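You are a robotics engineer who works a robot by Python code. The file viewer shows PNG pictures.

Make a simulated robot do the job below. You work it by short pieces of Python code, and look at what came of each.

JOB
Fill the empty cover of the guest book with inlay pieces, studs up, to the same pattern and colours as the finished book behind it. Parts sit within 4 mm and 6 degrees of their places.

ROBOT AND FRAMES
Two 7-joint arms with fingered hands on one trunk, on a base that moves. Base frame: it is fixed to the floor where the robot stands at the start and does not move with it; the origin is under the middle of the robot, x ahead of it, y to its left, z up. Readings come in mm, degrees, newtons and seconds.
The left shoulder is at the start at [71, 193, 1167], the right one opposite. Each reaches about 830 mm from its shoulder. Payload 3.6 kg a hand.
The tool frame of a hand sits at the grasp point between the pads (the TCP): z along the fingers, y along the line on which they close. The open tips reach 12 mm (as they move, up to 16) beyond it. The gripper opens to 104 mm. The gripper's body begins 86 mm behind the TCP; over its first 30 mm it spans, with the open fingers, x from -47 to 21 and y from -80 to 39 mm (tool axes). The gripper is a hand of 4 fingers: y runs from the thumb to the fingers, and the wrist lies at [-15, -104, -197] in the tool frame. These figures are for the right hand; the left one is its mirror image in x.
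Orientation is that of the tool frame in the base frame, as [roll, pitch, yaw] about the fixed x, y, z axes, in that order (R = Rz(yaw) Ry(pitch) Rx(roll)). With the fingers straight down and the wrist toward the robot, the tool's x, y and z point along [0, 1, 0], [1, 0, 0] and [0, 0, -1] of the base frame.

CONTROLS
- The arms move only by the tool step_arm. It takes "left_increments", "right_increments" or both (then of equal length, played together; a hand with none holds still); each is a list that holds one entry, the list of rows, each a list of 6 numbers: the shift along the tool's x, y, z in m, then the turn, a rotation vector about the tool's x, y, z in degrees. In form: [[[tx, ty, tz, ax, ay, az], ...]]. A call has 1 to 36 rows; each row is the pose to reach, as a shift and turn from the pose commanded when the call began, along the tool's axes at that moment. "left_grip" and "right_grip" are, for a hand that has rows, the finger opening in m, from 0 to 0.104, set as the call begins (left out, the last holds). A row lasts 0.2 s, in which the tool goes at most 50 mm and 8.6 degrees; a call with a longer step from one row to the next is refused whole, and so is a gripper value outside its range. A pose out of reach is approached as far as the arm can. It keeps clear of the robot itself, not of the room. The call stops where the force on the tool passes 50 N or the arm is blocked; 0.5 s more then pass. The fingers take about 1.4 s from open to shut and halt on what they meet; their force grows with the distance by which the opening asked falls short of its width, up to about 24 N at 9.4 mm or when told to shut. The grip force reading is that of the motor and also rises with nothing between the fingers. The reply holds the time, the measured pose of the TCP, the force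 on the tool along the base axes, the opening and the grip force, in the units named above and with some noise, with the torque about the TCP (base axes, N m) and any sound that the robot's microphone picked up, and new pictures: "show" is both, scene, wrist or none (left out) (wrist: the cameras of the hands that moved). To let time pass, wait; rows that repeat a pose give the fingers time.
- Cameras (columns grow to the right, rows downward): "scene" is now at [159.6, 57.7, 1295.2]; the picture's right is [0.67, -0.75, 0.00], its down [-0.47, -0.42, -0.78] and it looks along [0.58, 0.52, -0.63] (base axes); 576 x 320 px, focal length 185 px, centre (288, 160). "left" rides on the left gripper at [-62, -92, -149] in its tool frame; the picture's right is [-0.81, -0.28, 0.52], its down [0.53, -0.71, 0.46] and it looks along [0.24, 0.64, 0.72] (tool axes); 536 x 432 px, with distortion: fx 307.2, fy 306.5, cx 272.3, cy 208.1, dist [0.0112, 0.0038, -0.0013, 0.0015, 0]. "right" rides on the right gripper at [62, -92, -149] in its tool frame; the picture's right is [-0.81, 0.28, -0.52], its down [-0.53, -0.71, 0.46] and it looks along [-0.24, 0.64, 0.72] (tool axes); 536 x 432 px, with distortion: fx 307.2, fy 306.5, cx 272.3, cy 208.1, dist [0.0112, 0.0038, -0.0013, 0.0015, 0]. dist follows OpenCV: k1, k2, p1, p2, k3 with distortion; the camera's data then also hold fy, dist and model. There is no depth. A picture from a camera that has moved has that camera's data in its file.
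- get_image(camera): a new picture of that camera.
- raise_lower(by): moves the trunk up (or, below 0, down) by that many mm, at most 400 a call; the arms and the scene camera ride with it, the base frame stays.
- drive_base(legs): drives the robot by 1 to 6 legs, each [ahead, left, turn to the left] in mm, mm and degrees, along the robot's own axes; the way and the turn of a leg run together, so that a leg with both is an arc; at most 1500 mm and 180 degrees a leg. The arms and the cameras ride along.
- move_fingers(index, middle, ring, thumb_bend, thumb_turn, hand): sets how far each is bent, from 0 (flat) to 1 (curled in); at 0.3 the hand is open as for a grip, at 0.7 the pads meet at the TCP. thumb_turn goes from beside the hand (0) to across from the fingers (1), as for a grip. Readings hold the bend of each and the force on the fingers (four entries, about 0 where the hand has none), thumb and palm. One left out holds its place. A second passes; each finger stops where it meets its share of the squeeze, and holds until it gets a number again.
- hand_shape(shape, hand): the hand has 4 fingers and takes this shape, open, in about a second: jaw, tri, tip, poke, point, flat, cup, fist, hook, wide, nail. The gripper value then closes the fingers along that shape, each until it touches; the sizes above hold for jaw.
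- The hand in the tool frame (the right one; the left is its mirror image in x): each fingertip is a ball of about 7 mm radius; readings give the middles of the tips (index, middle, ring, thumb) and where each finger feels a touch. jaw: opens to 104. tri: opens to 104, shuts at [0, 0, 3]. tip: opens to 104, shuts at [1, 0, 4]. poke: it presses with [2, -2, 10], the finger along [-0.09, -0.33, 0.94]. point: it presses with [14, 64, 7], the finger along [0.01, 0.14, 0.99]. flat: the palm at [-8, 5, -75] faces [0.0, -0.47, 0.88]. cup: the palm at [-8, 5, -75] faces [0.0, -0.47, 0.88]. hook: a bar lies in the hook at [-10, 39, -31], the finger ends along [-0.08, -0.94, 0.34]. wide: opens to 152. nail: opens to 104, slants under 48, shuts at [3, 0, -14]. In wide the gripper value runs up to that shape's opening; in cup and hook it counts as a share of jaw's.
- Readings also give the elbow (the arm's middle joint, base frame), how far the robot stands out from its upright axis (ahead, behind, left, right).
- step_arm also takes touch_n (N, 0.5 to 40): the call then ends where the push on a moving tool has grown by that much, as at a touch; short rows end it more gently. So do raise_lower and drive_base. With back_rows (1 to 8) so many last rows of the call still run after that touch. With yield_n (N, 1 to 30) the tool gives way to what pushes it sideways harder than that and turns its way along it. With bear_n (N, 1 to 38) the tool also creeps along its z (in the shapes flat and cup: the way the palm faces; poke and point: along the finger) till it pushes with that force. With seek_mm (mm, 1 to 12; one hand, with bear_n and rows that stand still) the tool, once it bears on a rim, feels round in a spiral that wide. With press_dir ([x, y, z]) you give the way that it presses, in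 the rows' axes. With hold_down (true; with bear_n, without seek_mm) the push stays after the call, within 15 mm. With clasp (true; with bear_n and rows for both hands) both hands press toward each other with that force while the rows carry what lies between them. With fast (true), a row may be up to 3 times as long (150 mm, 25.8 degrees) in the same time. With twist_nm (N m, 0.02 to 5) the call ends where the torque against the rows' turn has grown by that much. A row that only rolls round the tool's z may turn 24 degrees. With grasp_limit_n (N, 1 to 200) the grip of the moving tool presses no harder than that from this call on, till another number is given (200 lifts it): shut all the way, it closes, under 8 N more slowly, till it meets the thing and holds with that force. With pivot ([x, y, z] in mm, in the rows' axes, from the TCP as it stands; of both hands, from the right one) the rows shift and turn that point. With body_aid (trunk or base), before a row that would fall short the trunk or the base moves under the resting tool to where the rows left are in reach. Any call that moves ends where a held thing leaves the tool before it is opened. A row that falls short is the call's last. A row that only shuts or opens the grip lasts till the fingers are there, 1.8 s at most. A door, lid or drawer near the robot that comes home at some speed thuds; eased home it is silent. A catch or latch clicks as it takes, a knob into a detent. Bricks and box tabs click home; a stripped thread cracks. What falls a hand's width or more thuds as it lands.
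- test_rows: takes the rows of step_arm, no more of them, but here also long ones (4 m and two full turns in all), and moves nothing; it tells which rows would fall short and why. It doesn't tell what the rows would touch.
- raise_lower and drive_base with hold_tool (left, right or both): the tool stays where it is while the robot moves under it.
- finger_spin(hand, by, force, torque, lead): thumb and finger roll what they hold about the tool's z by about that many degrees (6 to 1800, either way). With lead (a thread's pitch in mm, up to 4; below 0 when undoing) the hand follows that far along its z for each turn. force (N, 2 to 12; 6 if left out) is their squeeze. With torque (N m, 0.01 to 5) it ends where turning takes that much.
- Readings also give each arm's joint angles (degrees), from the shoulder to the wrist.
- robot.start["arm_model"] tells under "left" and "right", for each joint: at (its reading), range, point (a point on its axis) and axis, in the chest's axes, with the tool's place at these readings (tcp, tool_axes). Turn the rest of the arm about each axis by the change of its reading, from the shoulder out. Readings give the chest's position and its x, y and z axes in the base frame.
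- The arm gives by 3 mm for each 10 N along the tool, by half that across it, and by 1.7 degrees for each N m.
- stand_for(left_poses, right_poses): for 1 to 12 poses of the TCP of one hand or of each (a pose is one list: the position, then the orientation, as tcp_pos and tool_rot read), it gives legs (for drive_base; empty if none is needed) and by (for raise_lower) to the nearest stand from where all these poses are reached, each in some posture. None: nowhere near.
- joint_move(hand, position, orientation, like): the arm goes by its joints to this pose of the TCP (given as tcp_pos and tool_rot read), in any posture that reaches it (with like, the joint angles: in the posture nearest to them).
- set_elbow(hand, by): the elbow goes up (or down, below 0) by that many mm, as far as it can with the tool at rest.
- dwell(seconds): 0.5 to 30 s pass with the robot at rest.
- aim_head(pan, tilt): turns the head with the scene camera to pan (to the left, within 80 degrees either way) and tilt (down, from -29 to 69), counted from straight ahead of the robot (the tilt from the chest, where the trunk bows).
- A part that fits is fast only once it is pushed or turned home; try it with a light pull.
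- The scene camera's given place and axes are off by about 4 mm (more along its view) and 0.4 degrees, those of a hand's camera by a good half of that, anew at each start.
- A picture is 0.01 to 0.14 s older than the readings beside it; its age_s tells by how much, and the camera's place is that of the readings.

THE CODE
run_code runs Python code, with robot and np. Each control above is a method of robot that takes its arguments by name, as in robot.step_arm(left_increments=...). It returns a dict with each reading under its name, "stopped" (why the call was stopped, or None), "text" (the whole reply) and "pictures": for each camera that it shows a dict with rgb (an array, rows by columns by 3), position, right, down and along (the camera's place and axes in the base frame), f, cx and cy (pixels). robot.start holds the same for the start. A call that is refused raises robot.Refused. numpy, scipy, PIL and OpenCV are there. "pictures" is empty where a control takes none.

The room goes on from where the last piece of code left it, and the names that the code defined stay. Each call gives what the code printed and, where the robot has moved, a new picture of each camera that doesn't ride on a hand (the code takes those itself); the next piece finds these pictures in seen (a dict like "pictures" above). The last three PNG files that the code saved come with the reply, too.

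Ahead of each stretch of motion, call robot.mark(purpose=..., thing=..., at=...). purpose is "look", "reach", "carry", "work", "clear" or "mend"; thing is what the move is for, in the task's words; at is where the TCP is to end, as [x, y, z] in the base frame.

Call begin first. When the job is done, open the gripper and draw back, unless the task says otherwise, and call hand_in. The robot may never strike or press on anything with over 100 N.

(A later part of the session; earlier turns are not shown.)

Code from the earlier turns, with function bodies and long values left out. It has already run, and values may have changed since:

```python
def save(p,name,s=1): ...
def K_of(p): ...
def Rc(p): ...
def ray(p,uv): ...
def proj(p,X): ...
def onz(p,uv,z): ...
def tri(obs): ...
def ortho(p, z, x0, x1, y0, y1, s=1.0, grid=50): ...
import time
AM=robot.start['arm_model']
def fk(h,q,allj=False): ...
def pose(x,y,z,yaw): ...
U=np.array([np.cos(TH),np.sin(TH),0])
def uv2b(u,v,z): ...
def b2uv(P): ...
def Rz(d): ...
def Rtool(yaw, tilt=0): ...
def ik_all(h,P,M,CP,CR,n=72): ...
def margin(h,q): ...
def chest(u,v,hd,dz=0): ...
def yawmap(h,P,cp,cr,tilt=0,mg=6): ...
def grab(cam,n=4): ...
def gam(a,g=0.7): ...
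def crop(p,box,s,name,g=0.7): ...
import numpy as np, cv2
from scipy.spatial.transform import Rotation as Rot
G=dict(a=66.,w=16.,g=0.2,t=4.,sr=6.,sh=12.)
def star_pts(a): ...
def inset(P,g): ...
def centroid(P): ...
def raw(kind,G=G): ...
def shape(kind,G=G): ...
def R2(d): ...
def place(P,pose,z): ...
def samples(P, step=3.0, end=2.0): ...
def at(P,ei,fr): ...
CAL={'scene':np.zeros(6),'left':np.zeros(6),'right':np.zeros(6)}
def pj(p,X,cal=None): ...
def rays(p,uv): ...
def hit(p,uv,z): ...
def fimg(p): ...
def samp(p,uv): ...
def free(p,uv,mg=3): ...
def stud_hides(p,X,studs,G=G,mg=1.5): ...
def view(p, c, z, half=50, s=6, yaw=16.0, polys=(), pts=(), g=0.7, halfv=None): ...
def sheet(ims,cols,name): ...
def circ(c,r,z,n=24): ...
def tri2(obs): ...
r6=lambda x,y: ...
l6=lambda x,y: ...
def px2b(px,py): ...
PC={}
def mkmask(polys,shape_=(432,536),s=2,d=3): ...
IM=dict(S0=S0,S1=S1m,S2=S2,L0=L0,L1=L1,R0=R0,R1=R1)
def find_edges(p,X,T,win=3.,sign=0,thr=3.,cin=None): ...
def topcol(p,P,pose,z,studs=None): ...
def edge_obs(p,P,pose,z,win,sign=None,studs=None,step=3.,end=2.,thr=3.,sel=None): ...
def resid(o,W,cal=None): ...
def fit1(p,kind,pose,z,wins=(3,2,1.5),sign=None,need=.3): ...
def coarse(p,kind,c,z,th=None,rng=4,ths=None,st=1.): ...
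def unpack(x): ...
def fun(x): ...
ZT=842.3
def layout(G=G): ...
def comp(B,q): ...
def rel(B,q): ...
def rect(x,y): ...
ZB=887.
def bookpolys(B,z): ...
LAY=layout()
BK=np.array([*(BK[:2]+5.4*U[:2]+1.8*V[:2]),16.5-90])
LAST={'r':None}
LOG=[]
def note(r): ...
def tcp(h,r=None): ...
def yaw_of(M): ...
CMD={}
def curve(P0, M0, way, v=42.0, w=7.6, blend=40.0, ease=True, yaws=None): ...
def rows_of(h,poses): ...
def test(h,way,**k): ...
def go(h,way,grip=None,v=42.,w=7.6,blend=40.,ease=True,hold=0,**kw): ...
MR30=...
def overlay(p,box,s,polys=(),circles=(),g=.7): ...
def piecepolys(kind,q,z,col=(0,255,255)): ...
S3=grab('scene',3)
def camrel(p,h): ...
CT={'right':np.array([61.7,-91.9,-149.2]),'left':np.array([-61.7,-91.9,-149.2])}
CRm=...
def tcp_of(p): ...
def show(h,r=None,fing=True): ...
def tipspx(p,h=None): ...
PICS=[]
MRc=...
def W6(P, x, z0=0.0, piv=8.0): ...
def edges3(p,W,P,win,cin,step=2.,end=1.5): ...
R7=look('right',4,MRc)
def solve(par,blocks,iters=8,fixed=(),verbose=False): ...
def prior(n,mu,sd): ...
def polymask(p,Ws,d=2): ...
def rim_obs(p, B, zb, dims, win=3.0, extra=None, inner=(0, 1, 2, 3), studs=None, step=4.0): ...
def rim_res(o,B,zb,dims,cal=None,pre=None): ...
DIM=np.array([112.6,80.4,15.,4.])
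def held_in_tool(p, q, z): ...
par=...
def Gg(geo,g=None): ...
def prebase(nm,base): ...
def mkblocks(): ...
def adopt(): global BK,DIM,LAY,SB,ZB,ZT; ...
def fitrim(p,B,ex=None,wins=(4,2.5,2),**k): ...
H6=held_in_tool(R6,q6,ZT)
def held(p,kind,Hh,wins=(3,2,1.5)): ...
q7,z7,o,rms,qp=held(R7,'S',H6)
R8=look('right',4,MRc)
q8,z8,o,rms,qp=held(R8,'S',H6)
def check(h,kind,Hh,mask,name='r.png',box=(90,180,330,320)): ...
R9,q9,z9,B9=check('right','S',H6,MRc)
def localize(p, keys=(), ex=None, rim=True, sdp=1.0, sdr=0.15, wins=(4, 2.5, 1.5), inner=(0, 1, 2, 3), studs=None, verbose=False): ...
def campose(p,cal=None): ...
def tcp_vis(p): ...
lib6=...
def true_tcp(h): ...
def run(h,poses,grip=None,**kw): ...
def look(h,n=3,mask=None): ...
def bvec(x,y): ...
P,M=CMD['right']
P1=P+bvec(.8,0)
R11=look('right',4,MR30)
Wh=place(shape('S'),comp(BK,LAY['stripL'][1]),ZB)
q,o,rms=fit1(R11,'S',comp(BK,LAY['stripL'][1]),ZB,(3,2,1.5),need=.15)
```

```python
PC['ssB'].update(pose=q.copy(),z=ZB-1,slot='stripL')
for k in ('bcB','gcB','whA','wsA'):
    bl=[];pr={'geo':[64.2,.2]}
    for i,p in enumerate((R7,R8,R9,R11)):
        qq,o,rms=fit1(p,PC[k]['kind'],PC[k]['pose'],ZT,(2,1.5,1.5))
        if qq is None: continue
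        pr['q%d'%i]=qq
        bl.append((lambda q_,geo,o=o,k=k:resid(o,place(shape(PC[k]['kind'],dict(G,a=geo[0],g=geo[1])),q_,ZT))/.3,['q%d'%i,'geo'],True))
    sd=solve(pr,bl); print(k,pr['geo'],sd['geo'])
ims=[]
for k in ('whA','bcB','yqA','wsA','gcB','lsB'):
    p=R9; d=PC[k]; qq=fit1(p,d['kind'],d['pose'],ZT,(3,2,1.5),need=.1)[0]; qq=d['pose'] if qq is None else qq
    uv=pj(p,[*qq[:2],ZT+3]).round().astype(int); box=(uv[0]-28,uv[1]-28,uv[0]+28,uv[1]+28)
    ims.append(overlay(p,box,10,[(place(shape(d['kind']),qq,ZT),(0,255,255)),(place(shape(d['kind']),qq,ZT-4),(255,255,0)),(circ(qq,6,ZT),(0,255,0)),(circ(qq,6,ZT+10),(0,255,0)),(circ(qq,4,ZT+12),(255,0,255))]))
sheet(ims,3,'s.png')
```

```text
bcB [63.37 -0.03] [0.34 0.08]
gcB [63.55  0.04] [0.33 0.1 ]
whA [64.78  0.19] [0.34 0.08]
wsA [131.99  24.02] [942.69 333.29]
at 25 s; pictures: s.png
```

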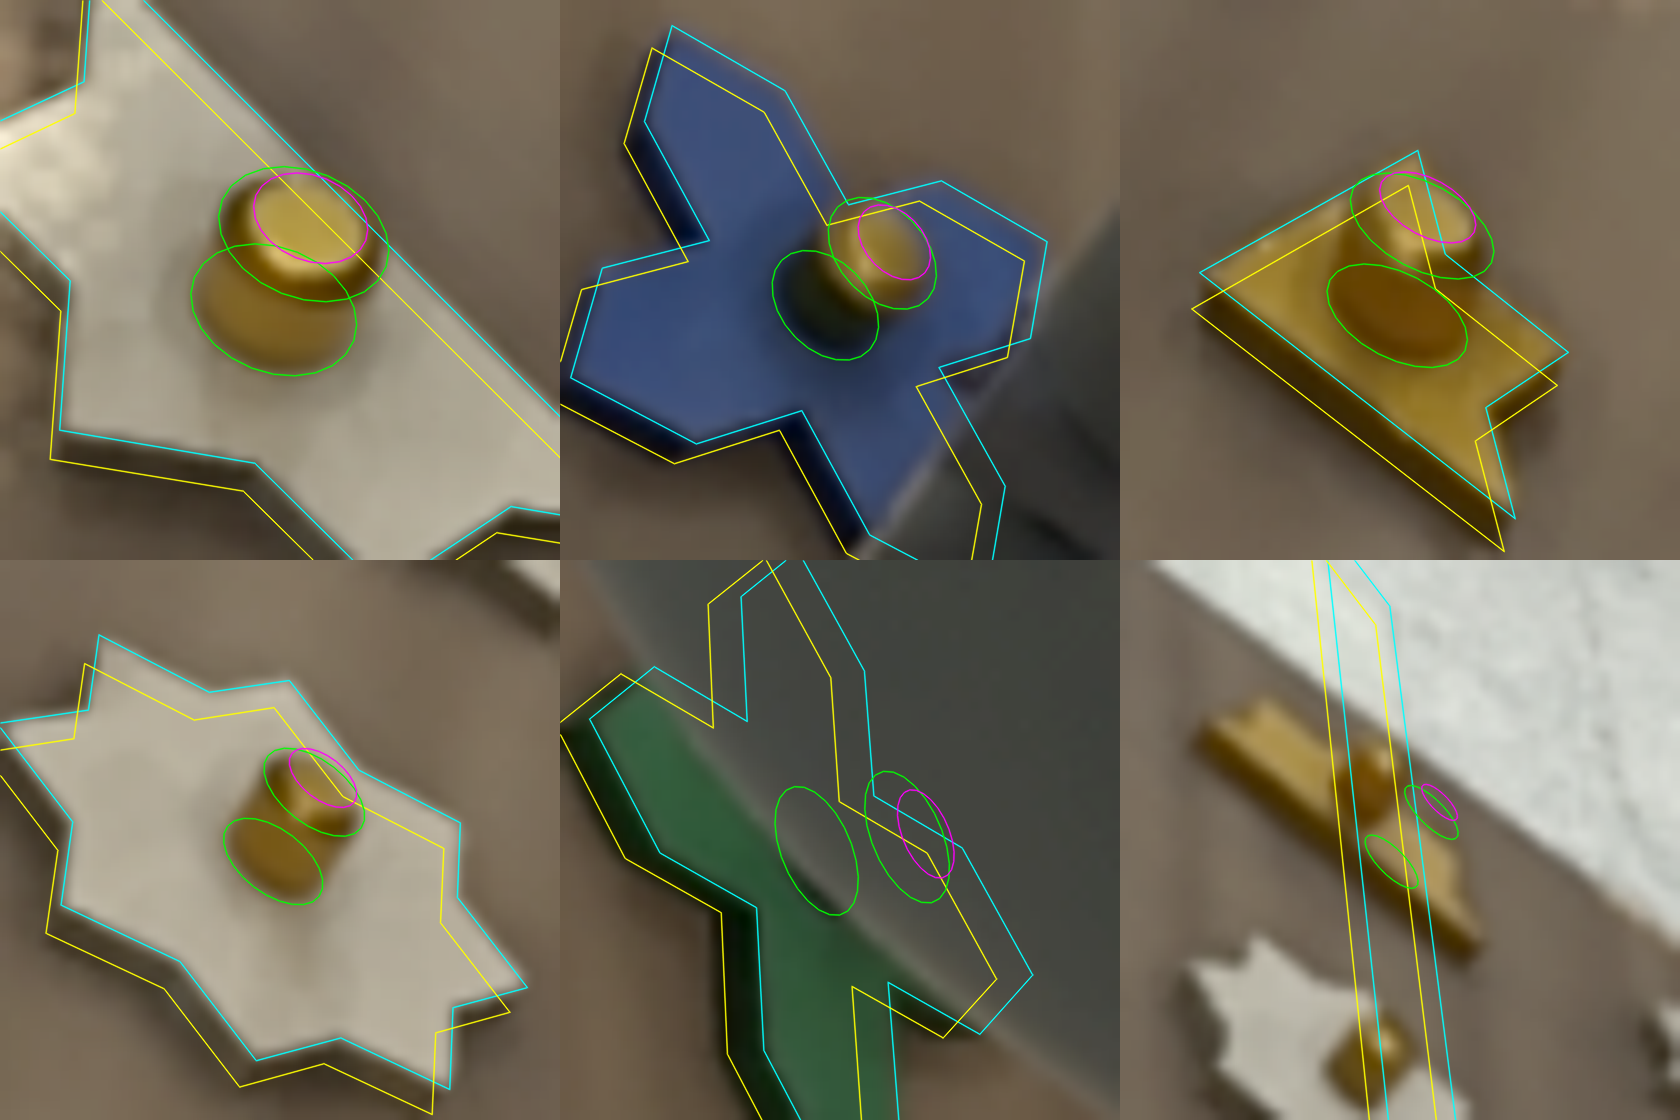

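```python
S4=grab('scene',6); S4['mask']=mkmask([[(236,150),(255,115),(310,85),(312,58),(340,55),(380,45),(576,10),(576,110),(450,122),(372,128),(352,125),(340,165),(310,165),(290,135),(290,170),(268,172)]],(320,576),1,1)
for k in ('lsA','lsB','ssA','dhA'):
    d=PC[k]; p=S3; q=coarse(p,d['kind'],d['pose'],ZT,rng=6,ths=d['pose'][2]+(np.arange(-1,1.1,.5) if k!='dhA' else np.arange(-9,9,1.5))); q,o,rms=fit1(p,d['kind'],q,ZT,(1.2,1,1)); d['pose']=q
cp=np.array(LAST['r']['chest position']); cr=np.array(LAST['r']['chest axes']).T
print(' '*32+'-150      0      +150')
for k,d in PC.items():
    if 'slot' in d: continue
    P=np.array([*d['pose'][:2],858.]); print('%4s %s %6.0f'%(k,np.round(b2uv(P)),(d['pose'][2]-BK[2]+180)%360-180),'  L',yawmap('left',P,cp,cr),' R',yawmap('right',P,cp,cr))
for n,(k,q_,c) in LAY.items():
    t=comp(BK,q_); P=np.array([*t[:2],905.]); print('%6s %s %s %4.0f'%(n,c,np.round(b2uv(P)),q_[2]),'  L',yawmap('left',P,cp,cr),' R',yawmap('right',P,cp,cr))
```

```text
-150      0      +150
 wqB [1015.  600.]     74   L ..........o..........  R ..........o..........
 gcA [917. 567.]    143   L .........#0######....  R ..........o..........
 wqA [836. 588.]   -158   L .......###0########..  R ..........o..........
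 dhA [850. 469.]    109   L .....#####0#########.  R ..........o..........
 yhB [852. 392.]     31   L ...#######0##########  R ..........o..........
  rh [854. 287.]    156   L .#########0##########  R ..........o..........
 lsA [939. 193.]     90   L .....#####0#####.....  R ..........o..........
 gcB [829. 108.]     75   L ##########0########..  R ......####0#######...
 yhA [749. 587.]     79   L ....######0##########  R ..........o..........
 wsB [741. 497.]     78   L ##########0##########  R ..........o..........
 rcB [777. 388.]     94   L ##########0##########  R ..........o..........
  yc [757. 260.]     79   L ##########0######...#  R ..........0#######...
 lsB [763.  55.]     -0   L ##########0######...#  R ..########0##########
 yqB [669. 585.]      8   L ##########0##########  R ..........o..........
 ssA [677. 419.]    180   L ##########0#######..#  R ..........o..........
 bcB [650. 213.]    126   L #######...o..#...####  R ........##0##########
 whB [623. 436.]    -18   L ##########o.....#...#  R ..........o..........
 wsA [594. 334.]     93   L #######...o......####  R ..........o..######..
 rcA [568. 569.]    154   L ##########0##########  R ..........o..........
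 bcA [537. 451.]    103   L #########.o........##  R ..........o..........
 yqA [507. 296.]     70   L ##........o..........  R ..........o..########
 whA [534. 195.]   -122   L ###.......o.....#####  R #.........0##########
stripN b [544.  11.]    0   L #####.....0#...######  R #######...o......####
stripF b [688.  13.]  180   L ##########0#####..###  R ##########0##########
stripL b [615. 116.]  -90   L #####.....o.....#####  R ##########0##########
stripR b [618. -92.]   90   L ##########0##........  R #######...o..########
   qNL y [563.  96.]    0   L ####......o....######  R ##########o....#.####
   qNR w [565. -73.]   90   L ##########0#.......##  R #####.....o....######
   qFR y [670. -72.]  180   L ##########0###.......  R ##########0##########
   qFL w [668.  97.]  270   L ########..0###...####  R ##########0####.#####
   hNL w [563.  43.]    0   L ####......o#...######  R ########..o.....#####
   hNR y [564. -21.]    0   L #######.##0##...#####  R ######....o.....#####
   hFL y [668.  44.]  180   L ##########0####..####  R ##########0##########
   hFR w [669. -20.]  180   L ##########0####...###  R ##########0###.######
    hL d [615.  96.]  -90   L ######....o.#...#####  R ##########0##########
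    hR d [617. -73.]   90   L ##########0##.......#  R #######...o....######
    sL w [616.  44.]    0   L #######...0##...#####  R ##########o..########
    sR w [617. -20.]    0   L ##########0###...####  R ########..o...#######
   cNL u [583.  76.]    0   L #####.....o....######  R ##########o....######
   cNM g [584.  11.]    0   L ######...#0##...#####  R ########..o.....#####
   cNR r [585. -53.]    0   L ##########0##.....###  R ######....o....######
   cFL r [647.  76.]    0   L #######...0###...####  R ##########0####.#####
   cFM g [648.  12.]    0   L ##########0###...####  R ##########0##########
   cFR u [649. -52.]    0   L ##########0####....##  R #########.o.##.######
at 25 s; pictures: none, as the robot has not moved
```

```python
for p in (R7,R8,R9,R11): p['dcal']=np.zeros(6)
par['ssB']=par['ssB']; bl=[b for b in mkblocks() if not (len(b[1])==1 and b[1][0].startswith('im'))]+[prior('im'+n,0,[.6,.6,.6,.08,.08,.08] if n[0]!='S' else [.4,.4,.4,.06,.06,.06]) for n in IM]+[prior('zt',845.7,.4)]
keep=dict(PC['ssB']); sd=solve(par,bl,4); adopt(); PC['ssB']=keep
for n in ('zt','zb','geo','dim','BK','SB','calscene','calleft','calright'): print(n,par[n],sd[n])
for k in ('lsA','lsB','ssA','dhA'):
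    d=PC[k]; p=S3; q=coarse(p,d['kind'],d['pose'],ZT,rng=4,ths=d['pose'][2]+(np.arange(-1,1.1,.5) if k!='dhA' else np.arange(-9,9,1.5))); q,o,rms=fit1(p,d['kind'],q,ZT,(1.2,1,1)); d['pose']=q; print(k,q)
def RT(y,tilt=0): return Rtool(16.7+y,tilt)
# what the parked right camera would see
best=[]
for y in (45,60,75):
  for u_ in (660,700,740):
    P=uv2b(u_,-250,1005);M=RT(y); p=dict(cam='right',position=P+M@CT['right'],_R=M@CRm['right'],f=307.2,fy=306.5,cx=272.3,cy=208.1,rgb=R7['rgb'],mask=MR30)
    X=np.array([[*comp(BK,q_)[:2],ZB] for k,q_,c in LAY.values()]); print(y,u_,free(p,pj(p,X)).sum(),end=' | ')
print()
for h in AM: 
    if h=='left': CMD[h]=true_tcp(h)
test('right',[(CMD['right'][0]+[10,-40,50],RT(72)),(uv2b(740,-250,1005),RT(60))])
c=PC['lsA']['pose']; t=comp(BK,LAY['stripF'][1])
test('left',[((c[0]-20,c[1]+10,950),RT(-60)),((c[0],c[1],858),RT(-60)),((c[0],c[1],940),RT(-60)),((t[0],t[1],940),RT(30)),((t[0],t[1],900),RT(30))])
```

```text
zt [845.61] [0.39]
zb [888.75] [0.46]
geo [63.99 15.46  0.07] [0.19 0.13 0.04]
dim [111.79  80.17  13.97   4.86] [0.25 0.2  0.13 0.23]
BK [589.24 181.12 -73.23] [0.59 0.61 0.11]
SB [859.22 633.29 -73.19] [1.26 1.22 0.13]
calscene [-2.87  1.94 -0.57  0.59 -0.01 -0.15] [0.7  0.68 0.93 0.06 0.07 0.08]
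calleft [ 1.16 -1.55 -3.1  -0.17  0.08 -0.12] [0.98 0.79 0.86 0.09 0.09 0.09]
calright [-1.27  1.32 -0.8  -0.15  0.04 -0.04] [0.59 0.56 0.67 0.07 0.07 0.08]
lsA [848.48 444.04  16.38]
lsB [718.22 262.97 -73.33]
ssA [534.97 588.24 106.72]
dhA [687.68 685.06  29.62]
45 660 19 | 45 700 13 | 45 740 8 | 60 660 22 | 60 700 21 | 60 740 16 | 75 660 22 | 75 700 22 | 75 740 22 | 
test 12 right hand would fall short: row 4, 5, 6, 7, 8, 9, 10, 11, 12 (row 4: joint 7 at its end (1 is at the shoulder); short by 33.0 mm and 0.0 degrees; another posture of the arm reaches the last pose; with body_aid the robot looks for a place from which the rows are in reach)
right fingertips at the last pose, as now bent (base frame): [[785.0, -17.0, 999.0], [788.0, -42.0, 1052.0], [803.0, -49.0, 1059.0], [776.0, -57.0, 1000.0]]
test 27 left hand would fall short: row 21, 22, 23, 24, 25, 26, 27 (row 21: joint 1, 2 at its end (1 is at the shoulder); short by 5.0 mm and 1.0 degrees; the last pose is in reach with the trunk moved by 50.0 mm; with body_aid the robot looks for a place from which the rows are in reach)
left fingertips at the last pose, as now bent (base frame): [[703.0, 240.0, 897.0], [691.0, 252.0, 896.0], [679.0, 264.0, 900.0], [618.0, 159.0, 898.0]]
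at 25 s; pictures: scene
```

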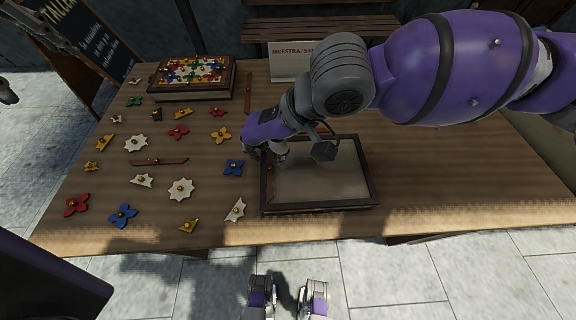

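```python
def feas(h,way,verbose=False):
    ps=curve(*CMD[h],way,v=120,w=22,blend=30,ease=False)
    if len(ps)>36: ps=[ps[i] for i in np.linspace(0,len(ps)-1,36).round().astype(int)]
    t=robot.test_rows(**{h+'_increments':[rows_of(h,ps)]})['text']
    ok=t.startswith('every row'); 
    if verbose and not ok: print('   ',len(ps),t.split('\n')[0][22:190])
    return ok
t0=time.time()
for y in (0,15,30,45):
  for u_,v_ in ((540,-250),(580,-250),(620,-250),(540,-330)):
    P=uv2b(u_,v_,1005);M=RT(y); p=dict(cam='right',position=P+M@CT['right'],_R=M@CRm['right'],f=307.2,fy=306.5,cx=272.3,cy=208.1,rgb=R7['rgb'],mask=MR30)
    X=np.array([[*comp(BK,q_)[:2],ZB] for k,q_,c in LAY.values()]); print(y,u_,v_,free(p,pj(p,X)).sum(),feas('right',[(CMD['right'][0]+[25,-50,40],RT(65)),(P,M)]),end=' | ')
  print()
def trip(c,t,y0,dy,z1=902.):
    return [((c[0],c[1],930),RT(y0)),((c[0],c[1],858),RT(y0)),((c[0],c[1],935),RT(y0)),(((c[0]+t[0])/2,(c[1]+t[1])/2,945),RT(y0+dy/2)),((t[0],t[1],935),RT(y0+dy)),((t[0],t[1],z1),RT(y0+dy))]
for k,n,dy,ys in (('lsA','stripF',90,(-90,-75,-68)),('lsA','stripN',-90,(-75,-60,-45,45,60,75)),('lsB','stripN',0,(-45,-30,-15,0,15,30)),('lsB','stripF',-180,(30,45)),('ssA','stripR',-90,(-15,0,15,30))):
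    for y in ys: print(k,n,y,feas('left',trip(PC[k]['pose'],comp(BK,LAY[n][1]),y,dy),True))
print(time.time()-t0)
```

```text
0 540 -250 9 False | 0 580 -250 5 False | 0 620 -250 2 True | 0 540 -330 1 False | 
15 540 -250 15 False | 15 580 -250 11 True | 15 620 -250 8 True | 15 540 -330 8 False | 
30 540 -250 22 False | 30 580 -250 20 False | 30 620 -250 16 False | 30 540 -330 13 False | 
45 540 -250 22 False | 45 580 -250 22 False | 45 620 -250 22 False | 45 540 -330 18 False | 
    9 hort: row 4, 8, 9 (row 4: the arm is stretched; short by 5.0 mm and 1.0 degrees; the last pose is in reach with the trunk moved by 100.0 mm; with body_aid the robot loo
lsA stripF -90 False
    9 hort: row 8, 9 (row 8: the arm would meet the other arm; short by 52.0 mm and 15.0 degrees; the last pose is in reach with the trunk moved by 50.0 mm; with body_aid the
lsA stripF -75 False
    9 hort: row 8, 9 (row 8: joint 1, 2 at its end (1 is at the shoulder); short by 42.0 mm and 12.0 degrees; the last pose is in reach with the trunk moved by 50.0 mm; with 
lsA stripF -68 False
    9 hort: row 9 (row 9: the arm would meet the other arm; short by 73.0 mm and 14.0 degrees; no clear posture reaches the last pose from here; it does with the base -100.0 
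lsA stripN -75 False
    9 hort: row 9 (row 9: joint 1, 2 at its end (1 is at the shoulder); short by 72.0 mm and 13.0 degrees; no clear posture reaches the last pose from here; it does with the 
lsA stripN -60 False
    9 hort: row 9 (row 9: the arm would meet the other arm; short by 68.0 mm and 13.0 degrees; the last pose is in reach with the trunk moved by -200.0 mm; with body_aid the 
lsA stripN -45 False
    9 hort: row 7, 8, 9 (row 7: the arm would meet the other arm; short by 56.0 mm and 12.0 degrees; the last pose is in reach with the trunk moved by 50.0 mm; with body_aid 
lsA stripN 45 False
    9 hort: row 7, 8, 9 (row 7: the arm would meet the other arm; short by 49.0 mm and 10.0 degrees; the last pose is in reach with the trunk moved by 50.0 mm; with body_aid 
lsA stripN 60 False
    10 hort: row 8, 9, 10 (row 8: the arm would meet the other arm; short by 70.0 mm and 14.0 degrees; the last pose is in reach with the trunk moved by -50.0 mm; with body_ai
lsA stripN 75 False
    7 hort: row 5, 6, 7 (row 5: the arm would meet the other arm; short by 10.0 mm and 0.0 degrees; the last pose is in reach with the trunk moved by 50.0 mm; with body_aid t
lsB stripN -45 False
    7 hort: row 5, 6, 7 (row 5: the arm would meet the other arm; short by 37.0 mm and 0.0 degrees; the last pose is in reach with the trunk moved by 50.0 mm; with body_aid t
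lsB stripN -30 False
    7 hort: row 4, 5, 6, 7 (row 4: the arm would meet the other arm; short by 81.0 mm and 1.0 degrees; the last pose is in reach with the trunk moved by -50.0 mm; with body_a
lsB stripN -15 False
    7 hort: row 4, 5, 6, 7 (row 4: the arm would meet the other arm; short by 98.0 mm and 2.0 degrees; the last pose is in reach with the trunk moved by -50.0 mm; with body_a
lsB stripN 0 False
    7 hort: row 4, 5, 6, 7 (row 4: joint 2 at its end (1 is at the shoulder); short by 67.0 mm and 3.0 degrees; the last pose is in reach with the trunk moved by -50.0 mm; wi
lsB stripN 15 False
    7 hort: row 4, 5, 6, 7 (row 4: joint 1, 2 at its end (1 is at the shoulder); short by 92.0 mm and 7.0 degrees; the last pose is in reach with the trunk moved by -50.0 mm;
lsB stripN 30 False
    13 hort: row 3, 4, 5, 6, 7, 8, 9, 10, 11, 12, 13 (row 3: joint 1, 2 at its end (1 is at the shoulder); short by 8.0 mm and 1.0 degrees; another posture of the arm reaches 
lsB stripF 30 False
    13 hort: row 4, 5, 6, 7, 8, 9, 10, 11, 12, 13 (row 4: the arm would meet the other arm; short by 103.0 mm and 9.0 degrees; another posture of the arm reaches the last pose
lsB stripF 45 False
    7 hort: row 6, 7 (row 6: the arm would meet the other arm; short by 29.0 mm and 5.0 degrees; no clear posture reaches the last pose from here; it does with the base -71.0
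ssA stripR -15 False
    7 hort: row 4, 5, 6, 7 (row 4: joint 4 at its end (1 is at the shoulder); short by 100.0 mm and 17.0 degrees; no clear posture reaches the last pose from here; it does wi
ssA stripR 0 False
    7 hort: row 3, 4, 5, 6, 7 (row 3: joint 4 at its end (1 is at the shoulder); short by 28.0 mm and 3.0 degrees; the last pose is in reach with the trunk moved by 100.0 mm;
ssA stripR 15 False
    8 hort: row 4, 5, 6, 7, 8 (row 4: joint 4 at its end (1 is at the shoulder); short by 81.0 mm and 14.0 degrees; the last pose is in reach with the trunk moved by 100.0 mm
ssA stripR 30 False
25.16546058654785
at 25 s; pictures: scene
```

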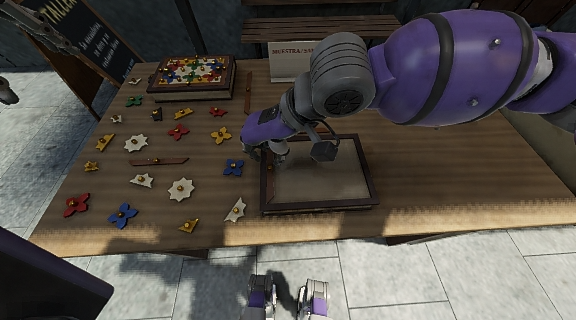

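```python
Ppark=uv2b(650,-290,1010); Mpark=RT(65)
q,E=ik_all('right',Ppark,Mpark,cp,cr,36); m=margin('right',q)
for a,e,mm in zip(q,E,m):
    if mm>8 and a[5]>0: print(a.round(),b2uv(e).round(),round(e[2]),round(mm))
p=dict(cam='right',position=Ppark+Mpark@CT['right'],_R=Mpark@CRm['right'],f=307.2,fy=306.5,cx=272.3,cy=208.1,rgb=R7['rgb'],mask=MR30)
W=place(rect(*DIM[:2]),BK,ZB); print(pj(p,W),free(p,pj(p,W)))
for dz,du in ((0,0),(70,0),(120,0),(0,-90)):
    print('dz',dz,du)
    c2=cp+[0,0,dz]+du*U
    for k in ('lsA','lsB','ssA','gcA','wqA','dhA','yqA','whA','wsA'): print('%6s'%k,yawmap('left',np.array([*PC[k]['pose'][:2],858.]),c2,cr,mg=10),end=' ' if k not in('ssA','dhA','wsA') else '\n')
    for n in ('stripN','stripF','stripR','qNL','hL','sL'): print('%6s'%n,yawmap('left',np.array([*comp(BK,LAY[n][1])[:2],915.]),c2,cr,mg=10),end=' ' if n not in('stripR','sL') else '\n')
```

```text
[141. -11. 109.  99.  84. 107.  25.] [ 590. -113.] 1281 8
[148.  -8. 117.  99.  78.  99.  26.] [ 575. -125.] 1312 15
[154.  -4. 125.  99.  72.  91.  28.] [ 557. -142.] 1339 16
[160.   0. 132.  99.  66.  84.  31.] [ 537. -162.] 1362 10
[ 154.   79. -124.   99.  -52.   70.  119.] [ 332. -413.] 1202 16
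[112.  81. -76.  99. -59.  77. 124.] [ 335. -415.] 1166 38
[ 81.  76. -38.  99. -66.  84. 127.] [ 342. -412.] 1131 31
[ 69.  70. -20.  99. -72.  91. 130.] [ 353. -404.] 1097 24
[ 64.  63.  -9.  99. -78.  99. 132.] [ 368. -392.] 1066 16
[ 63.  56.  -1.  99. -84. 107. 133.] [ 386. -376.] 1039 8
[  5. 135.  -8.  99.   0.  53.  79.] [ 378. -341.] 1357 12
[  6. 128.  -2.  99. -12.  53.  89.] [ 361. -363.] 1333 19
[  6. 120.   5.  99. -23.  56.  98.] [ 348. -381.] 1304 27
[  3. 113.  14.  99. -34.  60. 106.] [ 339. -396.] 1273 34
[ -5. 106.  29.  99. -43.  65. 113.] [ 333. -407.] 1238 41
[-26. 101.  56.  99. -52.  70. 119.] [ 332. -413.] 1202 40
[[126.57  -8.87]
 [ 97.04 110.37]
 [240.98 153.21]
 [234.61  43.88]] [False  True  True  True]
dz 0 0
   lsA .....#####0#####.....    lsB ##########0#####.....    ssA ##########0...###....
   gcA .........#0######....    wqA .......###0#########.    dhA .....#####0#########.
   yqA ..........o..........    whA ##........o......####    wsA ######....o.......###
stripN ####......o#....##### stripF ##########0####....## stripR ##########0#.........
   qNL ###.......o....######     hL #####.....o......####     sL #####.....o##....####
dz 70 0
   lsA ......####0####......    lsB ##########0#####.....    ssA ##########0######....
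   gcA .........#0#####.....    wqA ........##0########..    dhA .....#####0#########.
   yqA ####......o........##    whA ####......o....######    wsA ########..o.......###
stripN #####.....0#...###### stripF ##########0###.....## stripR ##########0#.........
   qNL ####......o....######     hL ######....o.....#####     sL #######...0##....####
dz 120 0
   lsA ......####0####......    lsB ##########0######....    ssA ##########0#######...
   gcA ..........0####......    wqA ........##0#######...    dhA ......####0########..
   yqA ######....o......####    whA ######....o..########    wsA ##########o...##..###
stripN ######..##0#...###### stripF ##########0###.....## stripR ##########0#.........
   qNL #####.....o.#..######     hL #######...0##....####     sL ##########0##....####
dz 0 -90
   lsA .........#0##........    lsB ..########0#####.....    ssA ##########0#######..#
   gcA ..........o..........    wqA .........#0#####.....    dhA ........##0######....
   yqA #####.....o......####    whA #####.....o......####    wsA #########.o...##....#
stripN ##########0##....#### stripF ##########0######.... stripR ##########0##........
   qNL ######....o.#....####     hL ##########0####....##     sL ##########0####....##
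at 25 s; pictures: none, as the robot has not moved
```

```python
robot.mark(purpose='clear',thing='short border strip',at=(CMD['right'][0]+[0,0,70]).tolist())
r=note(robot.raise_lower(by=70)); print([ (k,r[k]) for k in ('stopped','chest position','chest axes','trunk travel left (down, up)','left_tcp_pos','left_tool_rot','right_tcp_pos','right_tool_rot','stands out','left_joint angles','right_joint angles','head pan, tilt')])
for h in AM: CMD[h]=true_tcp(h)
def RR(y,roll,tilt=0): return RT(y,tilt)@Rot.from_euler('y',roll,degrees=True).as_matrix()
W=np.vstack([place(rect(*DIM[:2]),BK,ZB),[[*comp(BK,q_)[:2],ZB] for k,q_,c in LAY.values()]])
for y in (0,15):
  for roll in (20,35,50):
    for u_,v_ in ((600,-280),(660,-280)):
        P=uv2b(u_,v_,1040);M=RR(y,roll); p=dict(cam='right',position=P+M@CT['right'],_R=M@CRm['right'],f=307.2,fy=306.5,cx=272.3,cy=208.1,rgb=R7['rgb'],mask=MR30)
        n=free(p,pj(p,W),10).sum(); print(y,roll,u_,v_,n,n>23 and feas('right',[(P,M)],True),end=' | ')
  print()
```

```text
[('stopped', None), ('chest position', [249.2, 167.0, 1251.2]), ('chest axes', [[0.9278, 0.1316, -0.3491], [-0.1405, 0.9901, -0.0001], [0.3456, 0.0491, 0.9371]]), ('trunk travel left (down, up)', [-470.0, 66.0]), ('left_tcp_pos', [541.0, 613.3, 1166.6]), ('left_tool_rot', [-179.8, 0.0, 98.1]), ('right_tcp_pos', [560.8, 283.8, 1002.5]), ('right_tool_rot', [-179.6, 0.0, -179.6]), ('stands out', [459.0, 260.0, 567.0, 382.0]), ('left_joint angles', [22.0, 74.4, 36.2, 122.1, 79.2, -96.7, 22.3]), ('right_joint angles', [94.7, 29.3, -81.9, 120.7, -106.7, 60.9, -171.7]), ('head pan, tilt', [5.1, 59.9])]
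0 20 600 -280 10 False | 0 20 660 -280 4 False | 0 35 600 -280 19 False | 0 35 660 -280 12 False |     4 short: row 2, 3, 4 (row 2: joint 7 at its end (1 is at the shoulder); short by 54.0 mm and 11.0 degrees; another posture of the arm reaches the last pose; with body_aid
0 50 600 -280 25 False | 0 50 660 -280 23 False | 
15 20 600 -280 19 False | 15 20 660 -280 10 False |     4 short: row 2, 3, 4 (row 2: joint 7 at its end (1 is at the shoulder); short by 73.0 mm and 12.0 degrees; another posture of the arm reaches the last pose; with body_aid
15 35 600 -280 25 False | 15 35 660 -280 21 False |     4 short: row 1, 2, 3, 4 (row 1: joint 7 at its end (1 is at the shoulder); short by 21.0 mm and 4.0 degrees; another posture of the arm reaches the last pose; with body_a
15 50 600 -280 26 False |     4 short: row 1, 2, 3, 4 (row 1: joint 7 at its end (1 is at the shoulder); short by 37.0 mm and 7.0 degrees; another posture of the arm reaches the last pose; with body_a
15 50 660 -280 26 False |
at 26 s; pictures: scene
```

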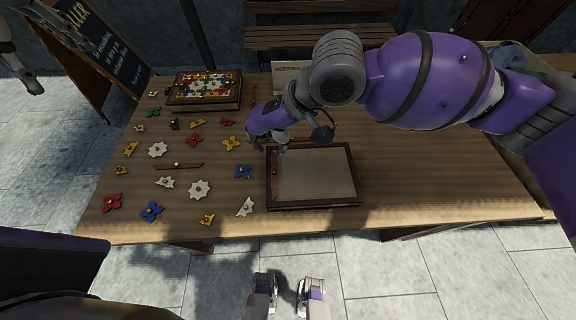

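```python
cp=np.array(LAST['r']['chest position']); cr=np.array(LAST['r']['chest axes']).T
P0=CMD['right'][0]; res=[]
for y in (-30,-15,0):
  for roll in (40,55,70):
    for u_,v_,z_ in ((540,-290,1050),(600,-290,1050),(540,-290,1100)):
        P=uv2b(u_,v_,z_);M=RR(y,roll); p=dict(cam='right',position=P+M@CT['right'],_R=M@CRm['right'],f=307.2,fy=306.5,cx=272.3,cy=208.1,rgb=R7['rgb'],mask=MR30)
        n=free(p,pj(p,W),10).sum()
        ok=n>23 and feas('right',[(uv2b(640,-20,1020),RT(35)),(uv2b(630,-170,1040),RR(y/2,roll*.3)),(P,M)])
        print(y,roll,u_,z_,n,ok,end=' | ')
    print()
```

```text
-30 40 540 1050 13 False | -30 40 600 1050 7 False | -30 40 540 1100 14 False | 
-30 55 540 1050 17 False | -30 55 600 1050 8 False | -30 55 540 1100 15 False | 
-30 70 540 1050 13 False | -30 70 600 1050 4 False | -30 70 540 1100 11 False | 
-15 40 540 1050 19 False | -15 40 600 1050 13 False | -15 40 540 1100 23 False | 
-15 55 540 1050 26 True | -15 55 600 1050 20 False | -15 55 540 1100 26 True | 
-15 70 540 1050 25 True | -15 70 600 1050 16 False | -15 70 540 1100 23 False | 
0 40 540 1050 25 True | 0 40 600 1050 23 False | 0 40 540 1100 26 True | 
0 55 540 1050 26 False | 0 55 600 1050 26 False | 0 55 540 1100 26 True | 
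0 70 540 1050 24 False | 0 70 600 1050 25 False | 0 70 540 1100 20 False |
at 26 s; pictures: scene
```

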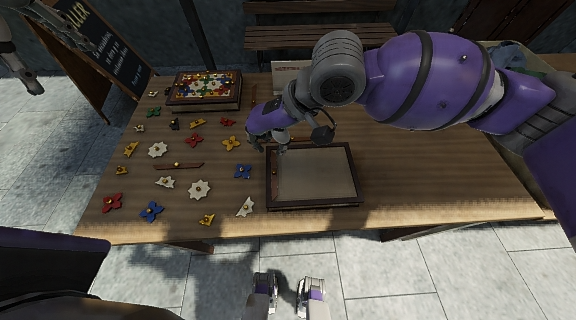

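```python
P=uv2b(540,-290,1050);M=RR(-5,45)
way=[(uv2b(640,-20,1020),RT(35)),(uv2b(630,-170,1040),RR(-3,14)),(P,M)]
assert feas('right',way,True)
robot.mark(purpose='clear',thing='right hand away from the guest book',at=P.tolist())
go('right',way,blend=70)
RP=look('right',4,MR30); save(RP,'r.png',2)
CMD['left']=true_tcp('left')
for k,n,dy,ys in (('lsA','stripF',90,(-75,-60,-45)),('lsA','stripN',-90,(-45,45,60)),('lsB','stripN',0,(-45,-30,-15,0,15,30)),('lsB','stripF',-180,(30,45)),('ssA','stripR',-90,(-15,0,15,30,45))):
    for y in ys: print(k,n,y,feas('left',trip(PC[k]['pose'],comp(BK,LAY[n][1]),y,dy),True))
```

```text
right t 30.7  pos [ 599.3  -131.36 1051.21] yaw 12.0 err [ 0.28 -1.44  1.21] [ 0.32 -0.02  0.17] rd [ 0.1  -0.54 -0.71] F [1.2, 0.5, 0.3] open 27.3 grip 0.1
   q [162.5, 125.5, -129.6, 115.6, -70.1, 69.9, -172.2] elbow [247.1, -297.1, 1105.7] ff [0.0, 0.0] tips [[0.0, 19.9, 4.0], [-0.2, -21.4, 3.0]]
   >> right joints allow a turn about the tool's z of: [360.0, 0.0]
    9 hort: row 4 (row 4: the arm is stretched; short by 19.0 mm and 2.0 degrees; another posture of the arm reaches the last pose; with body_aid the robot looks for a place 
lsA stripF -75 False
lsA stripF -60 True
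lsA stripF -45 True
lsA stripN -45 True
lsA stripN 45 True
lsA stripN 60 True
lsB stripN -45 True
lsB stripN -30 True
lsB stripN -15 True
lsB stripN 0 True
lsB stripN 15 True
lsB stripN 30 True
lsB stripF 30 True
    14 hort: row 4, 5, 6, 7, 8, 9, 10, 12, 13, 14 (row 4: joint 1, 2 at its end (1 is at the shoulder); short by 108.0 mm and 13.0 degrees; another posture of the arm reaches 
lsB stripF 45 False
ssA stripR -15 True
ssA stripR 0 True
ssA stripR 15 True
ssA stripR 30 True
ssA stripR 45 True
at 31 s; pictures: scene, r.png
```

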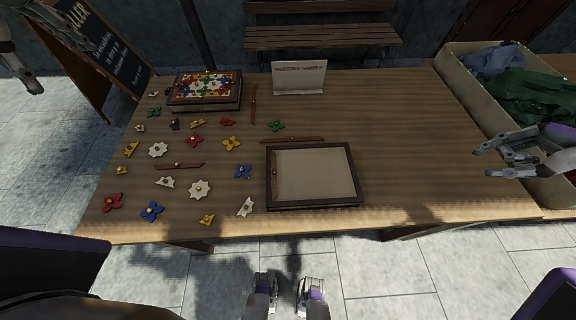

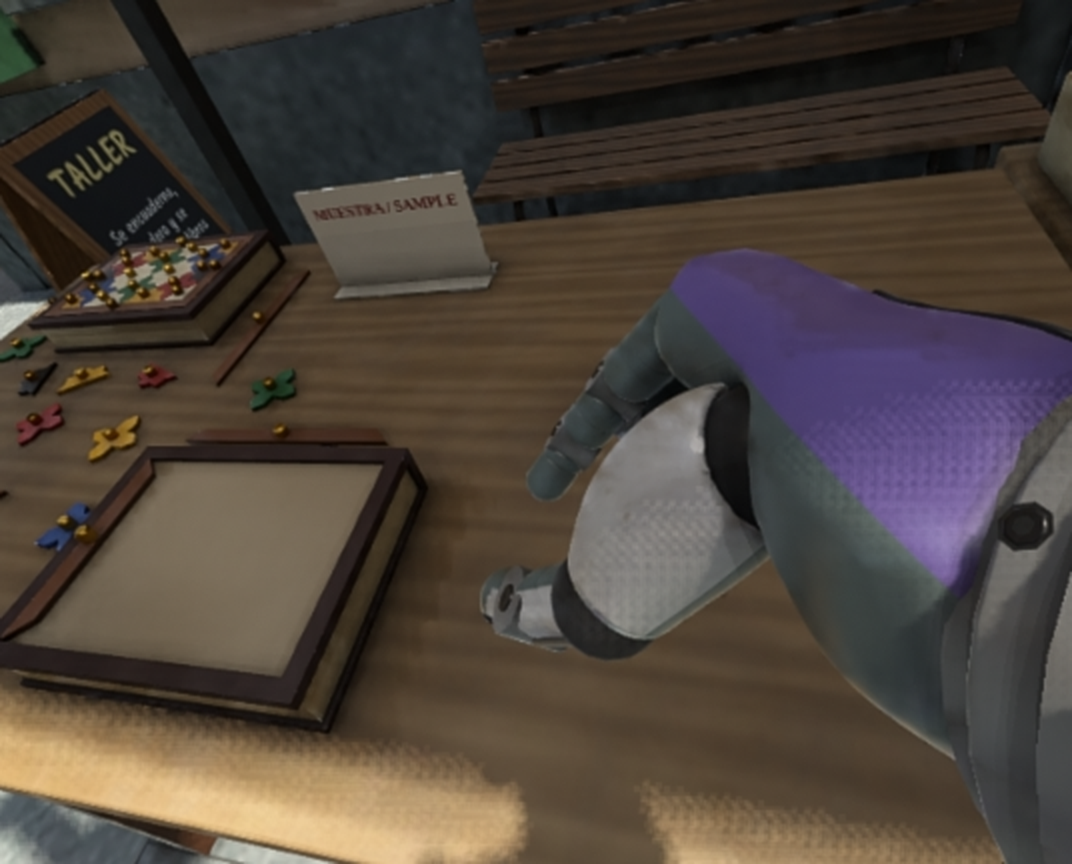

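```python
c=PC['lsA']['pose']
robot.mark(purpose='reach',thing='long border strip',at=[c[0],c[1],857.5])
note(robot.hand_shape(shape='tip',hand='left')); CMD['left']=true_tcp('left')
way=[(np.array([c[0]-30,c[1]+15,975]),RT(-55)),(np.array([c[0],c[1],905]),RT(-58))]
assert feas('left',way,True)
go('left',way,grip=26,blend=60)
La=look('left',4); save(La,'l.png',2)
crop(RP,(0,200,120,330),9,'r.png')
```

```text
left t 35.0  pos [848.79 442.84 904.86] yaw -41.4 err [ 0.31 -1.2  -0.14] [ 0.11 -0.14 -0.07] rd [ 0.71 -0.34  0.04] F [1.0, 0.4, 0.5] open 28.5 grip 0.0
   q [79.8, 20.8, -35.6, 42.3, 67.3, -66.3, -48.8] elbow [491.8, 492.4, 1112.5] ff [0.0, 0.0] tips [[-0.1, 19.7, 4.4], [0.4, -21.8, 2.5]]
   >> left joints allow a turn about the tool's z of: [10.0, -120.0]
at 35 s; pictures: scene, l.png, r.png
```

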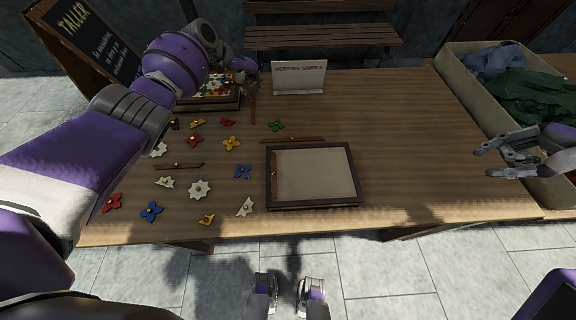

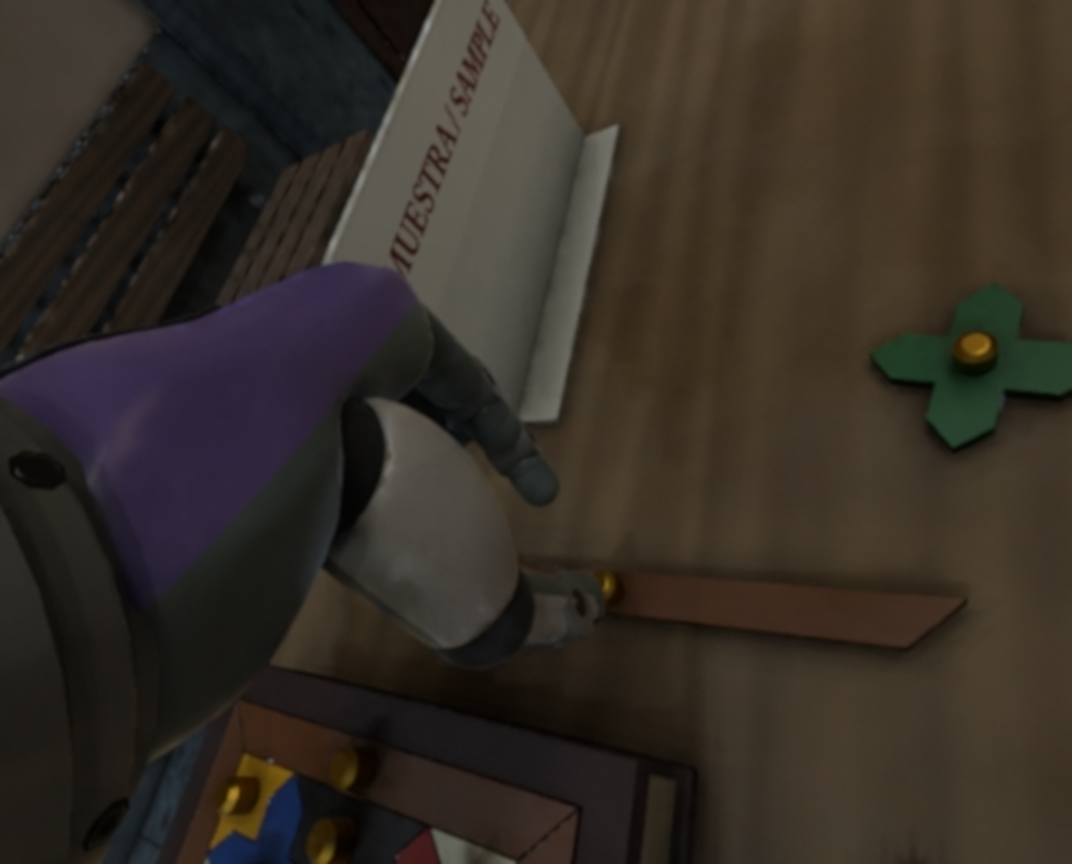

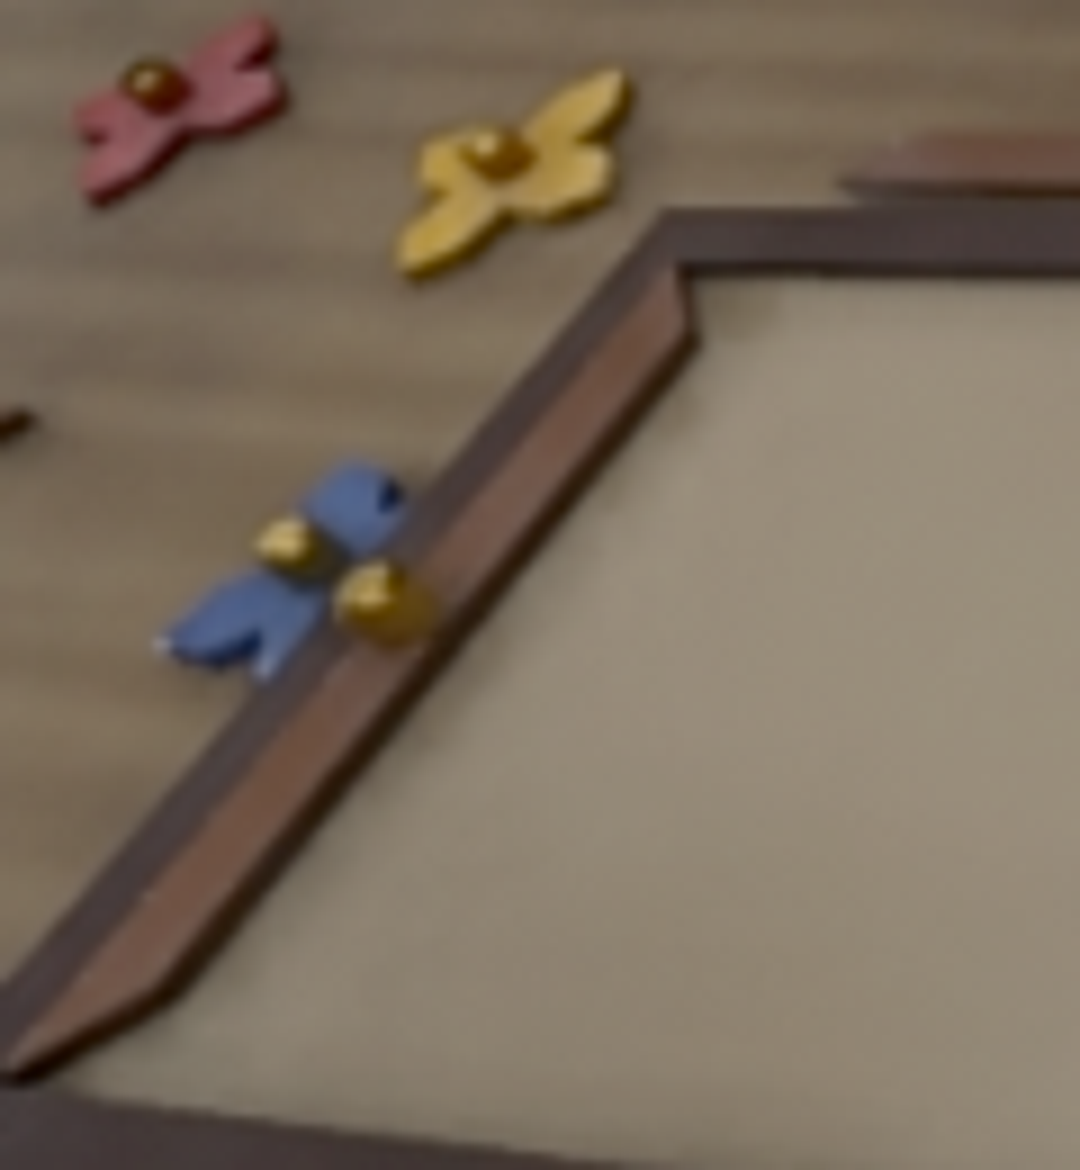

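```python
ML26=mkmask([[(0,370),(150,325),(300,265),(350,255),(400,265),(440,315),(490,370),(555,470),(560,495),(540,510),(505,480),(525,565),(590,568),(610,590),(600,630),(560,652),(520,657),(480,670),(445,660),(330,570),(280,655),(160,755),(135,864),(0,864)]],d=2)
La['mask']=ML26
def find(p,k,rng=6,dth=4):
    d=PC[k]; q=coarse(p,d['kind'],d['pose'],ZT,rng=rng,ths=d['pose'][2]+np.linspace(-dth,dth,7)*(.4 if d['kind'] in 'LS' else 1))
    q,o,rms=fit1(p,d['kind'],q,ZT,need=.15); 
    if q is not None: print(k,'at',q,'shift',q-d['pose'],'rms %.2f'%rms,len(o['ei']))
    return q
q=find(La,'lsA'); find(La,'gcB')
PIN={'left':np.array([-.75,-2.,0]),'right':np.array([1.,-2.,0])}; ZG=857.6
M=RT(-56); P=np.r_[q[:2],ZG]-M@PIN['left']
way=[(P+[0,0,12],M),(P,M)]; assert feas('left',way,True)
go('left',way,v=16,blend=5)
Lb=look('left',4,ML26); qb=find(Lb,'lsA'); print(held_in_tool(Lb,qb,ZT)[0])
overlay(Lb,(220,200,460,340),7,piecepolys('L',qb,ZT),zip(*tipspx(Lb))).save('l.png')
```

```text
lsA at [855.42 447.75  16.56] shift [6.94 3.71 0.18] rms 0.19 68
gcB at [765.69 332.7    2.24] shift [-0.44  0.42  0.3 ] rms 0.53 42
left t 36.5  pos [856.79 447.56 856.72] yaw -39.2 err [-0.66  0.49 -0.88] [-0.1  -0.18  0.06] rd [-0.19 -0.06  0.48] F [0.3, -0.2, 0.1] open 28.5 grip 0.1
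   q [82.8, 14.5, -33.8, 22.7, 68.6, -58.7, -60.2] elbow [509.9, 460.7, 1123.2] ff [0.1, 0.0] tips [[-0.1, 19.7, 4.4], [0.4, -21.8, 2.5]]
   >> left joints allow a turn about the tool's z of: [0.0, -110.0]
lsA at [868.13 451.17  16.62] shift [19.64  7.13  0.24] rms 0.34 51
[ 9.96  6.46 11.13]
at 36 s; pictures: scene, l.png
```

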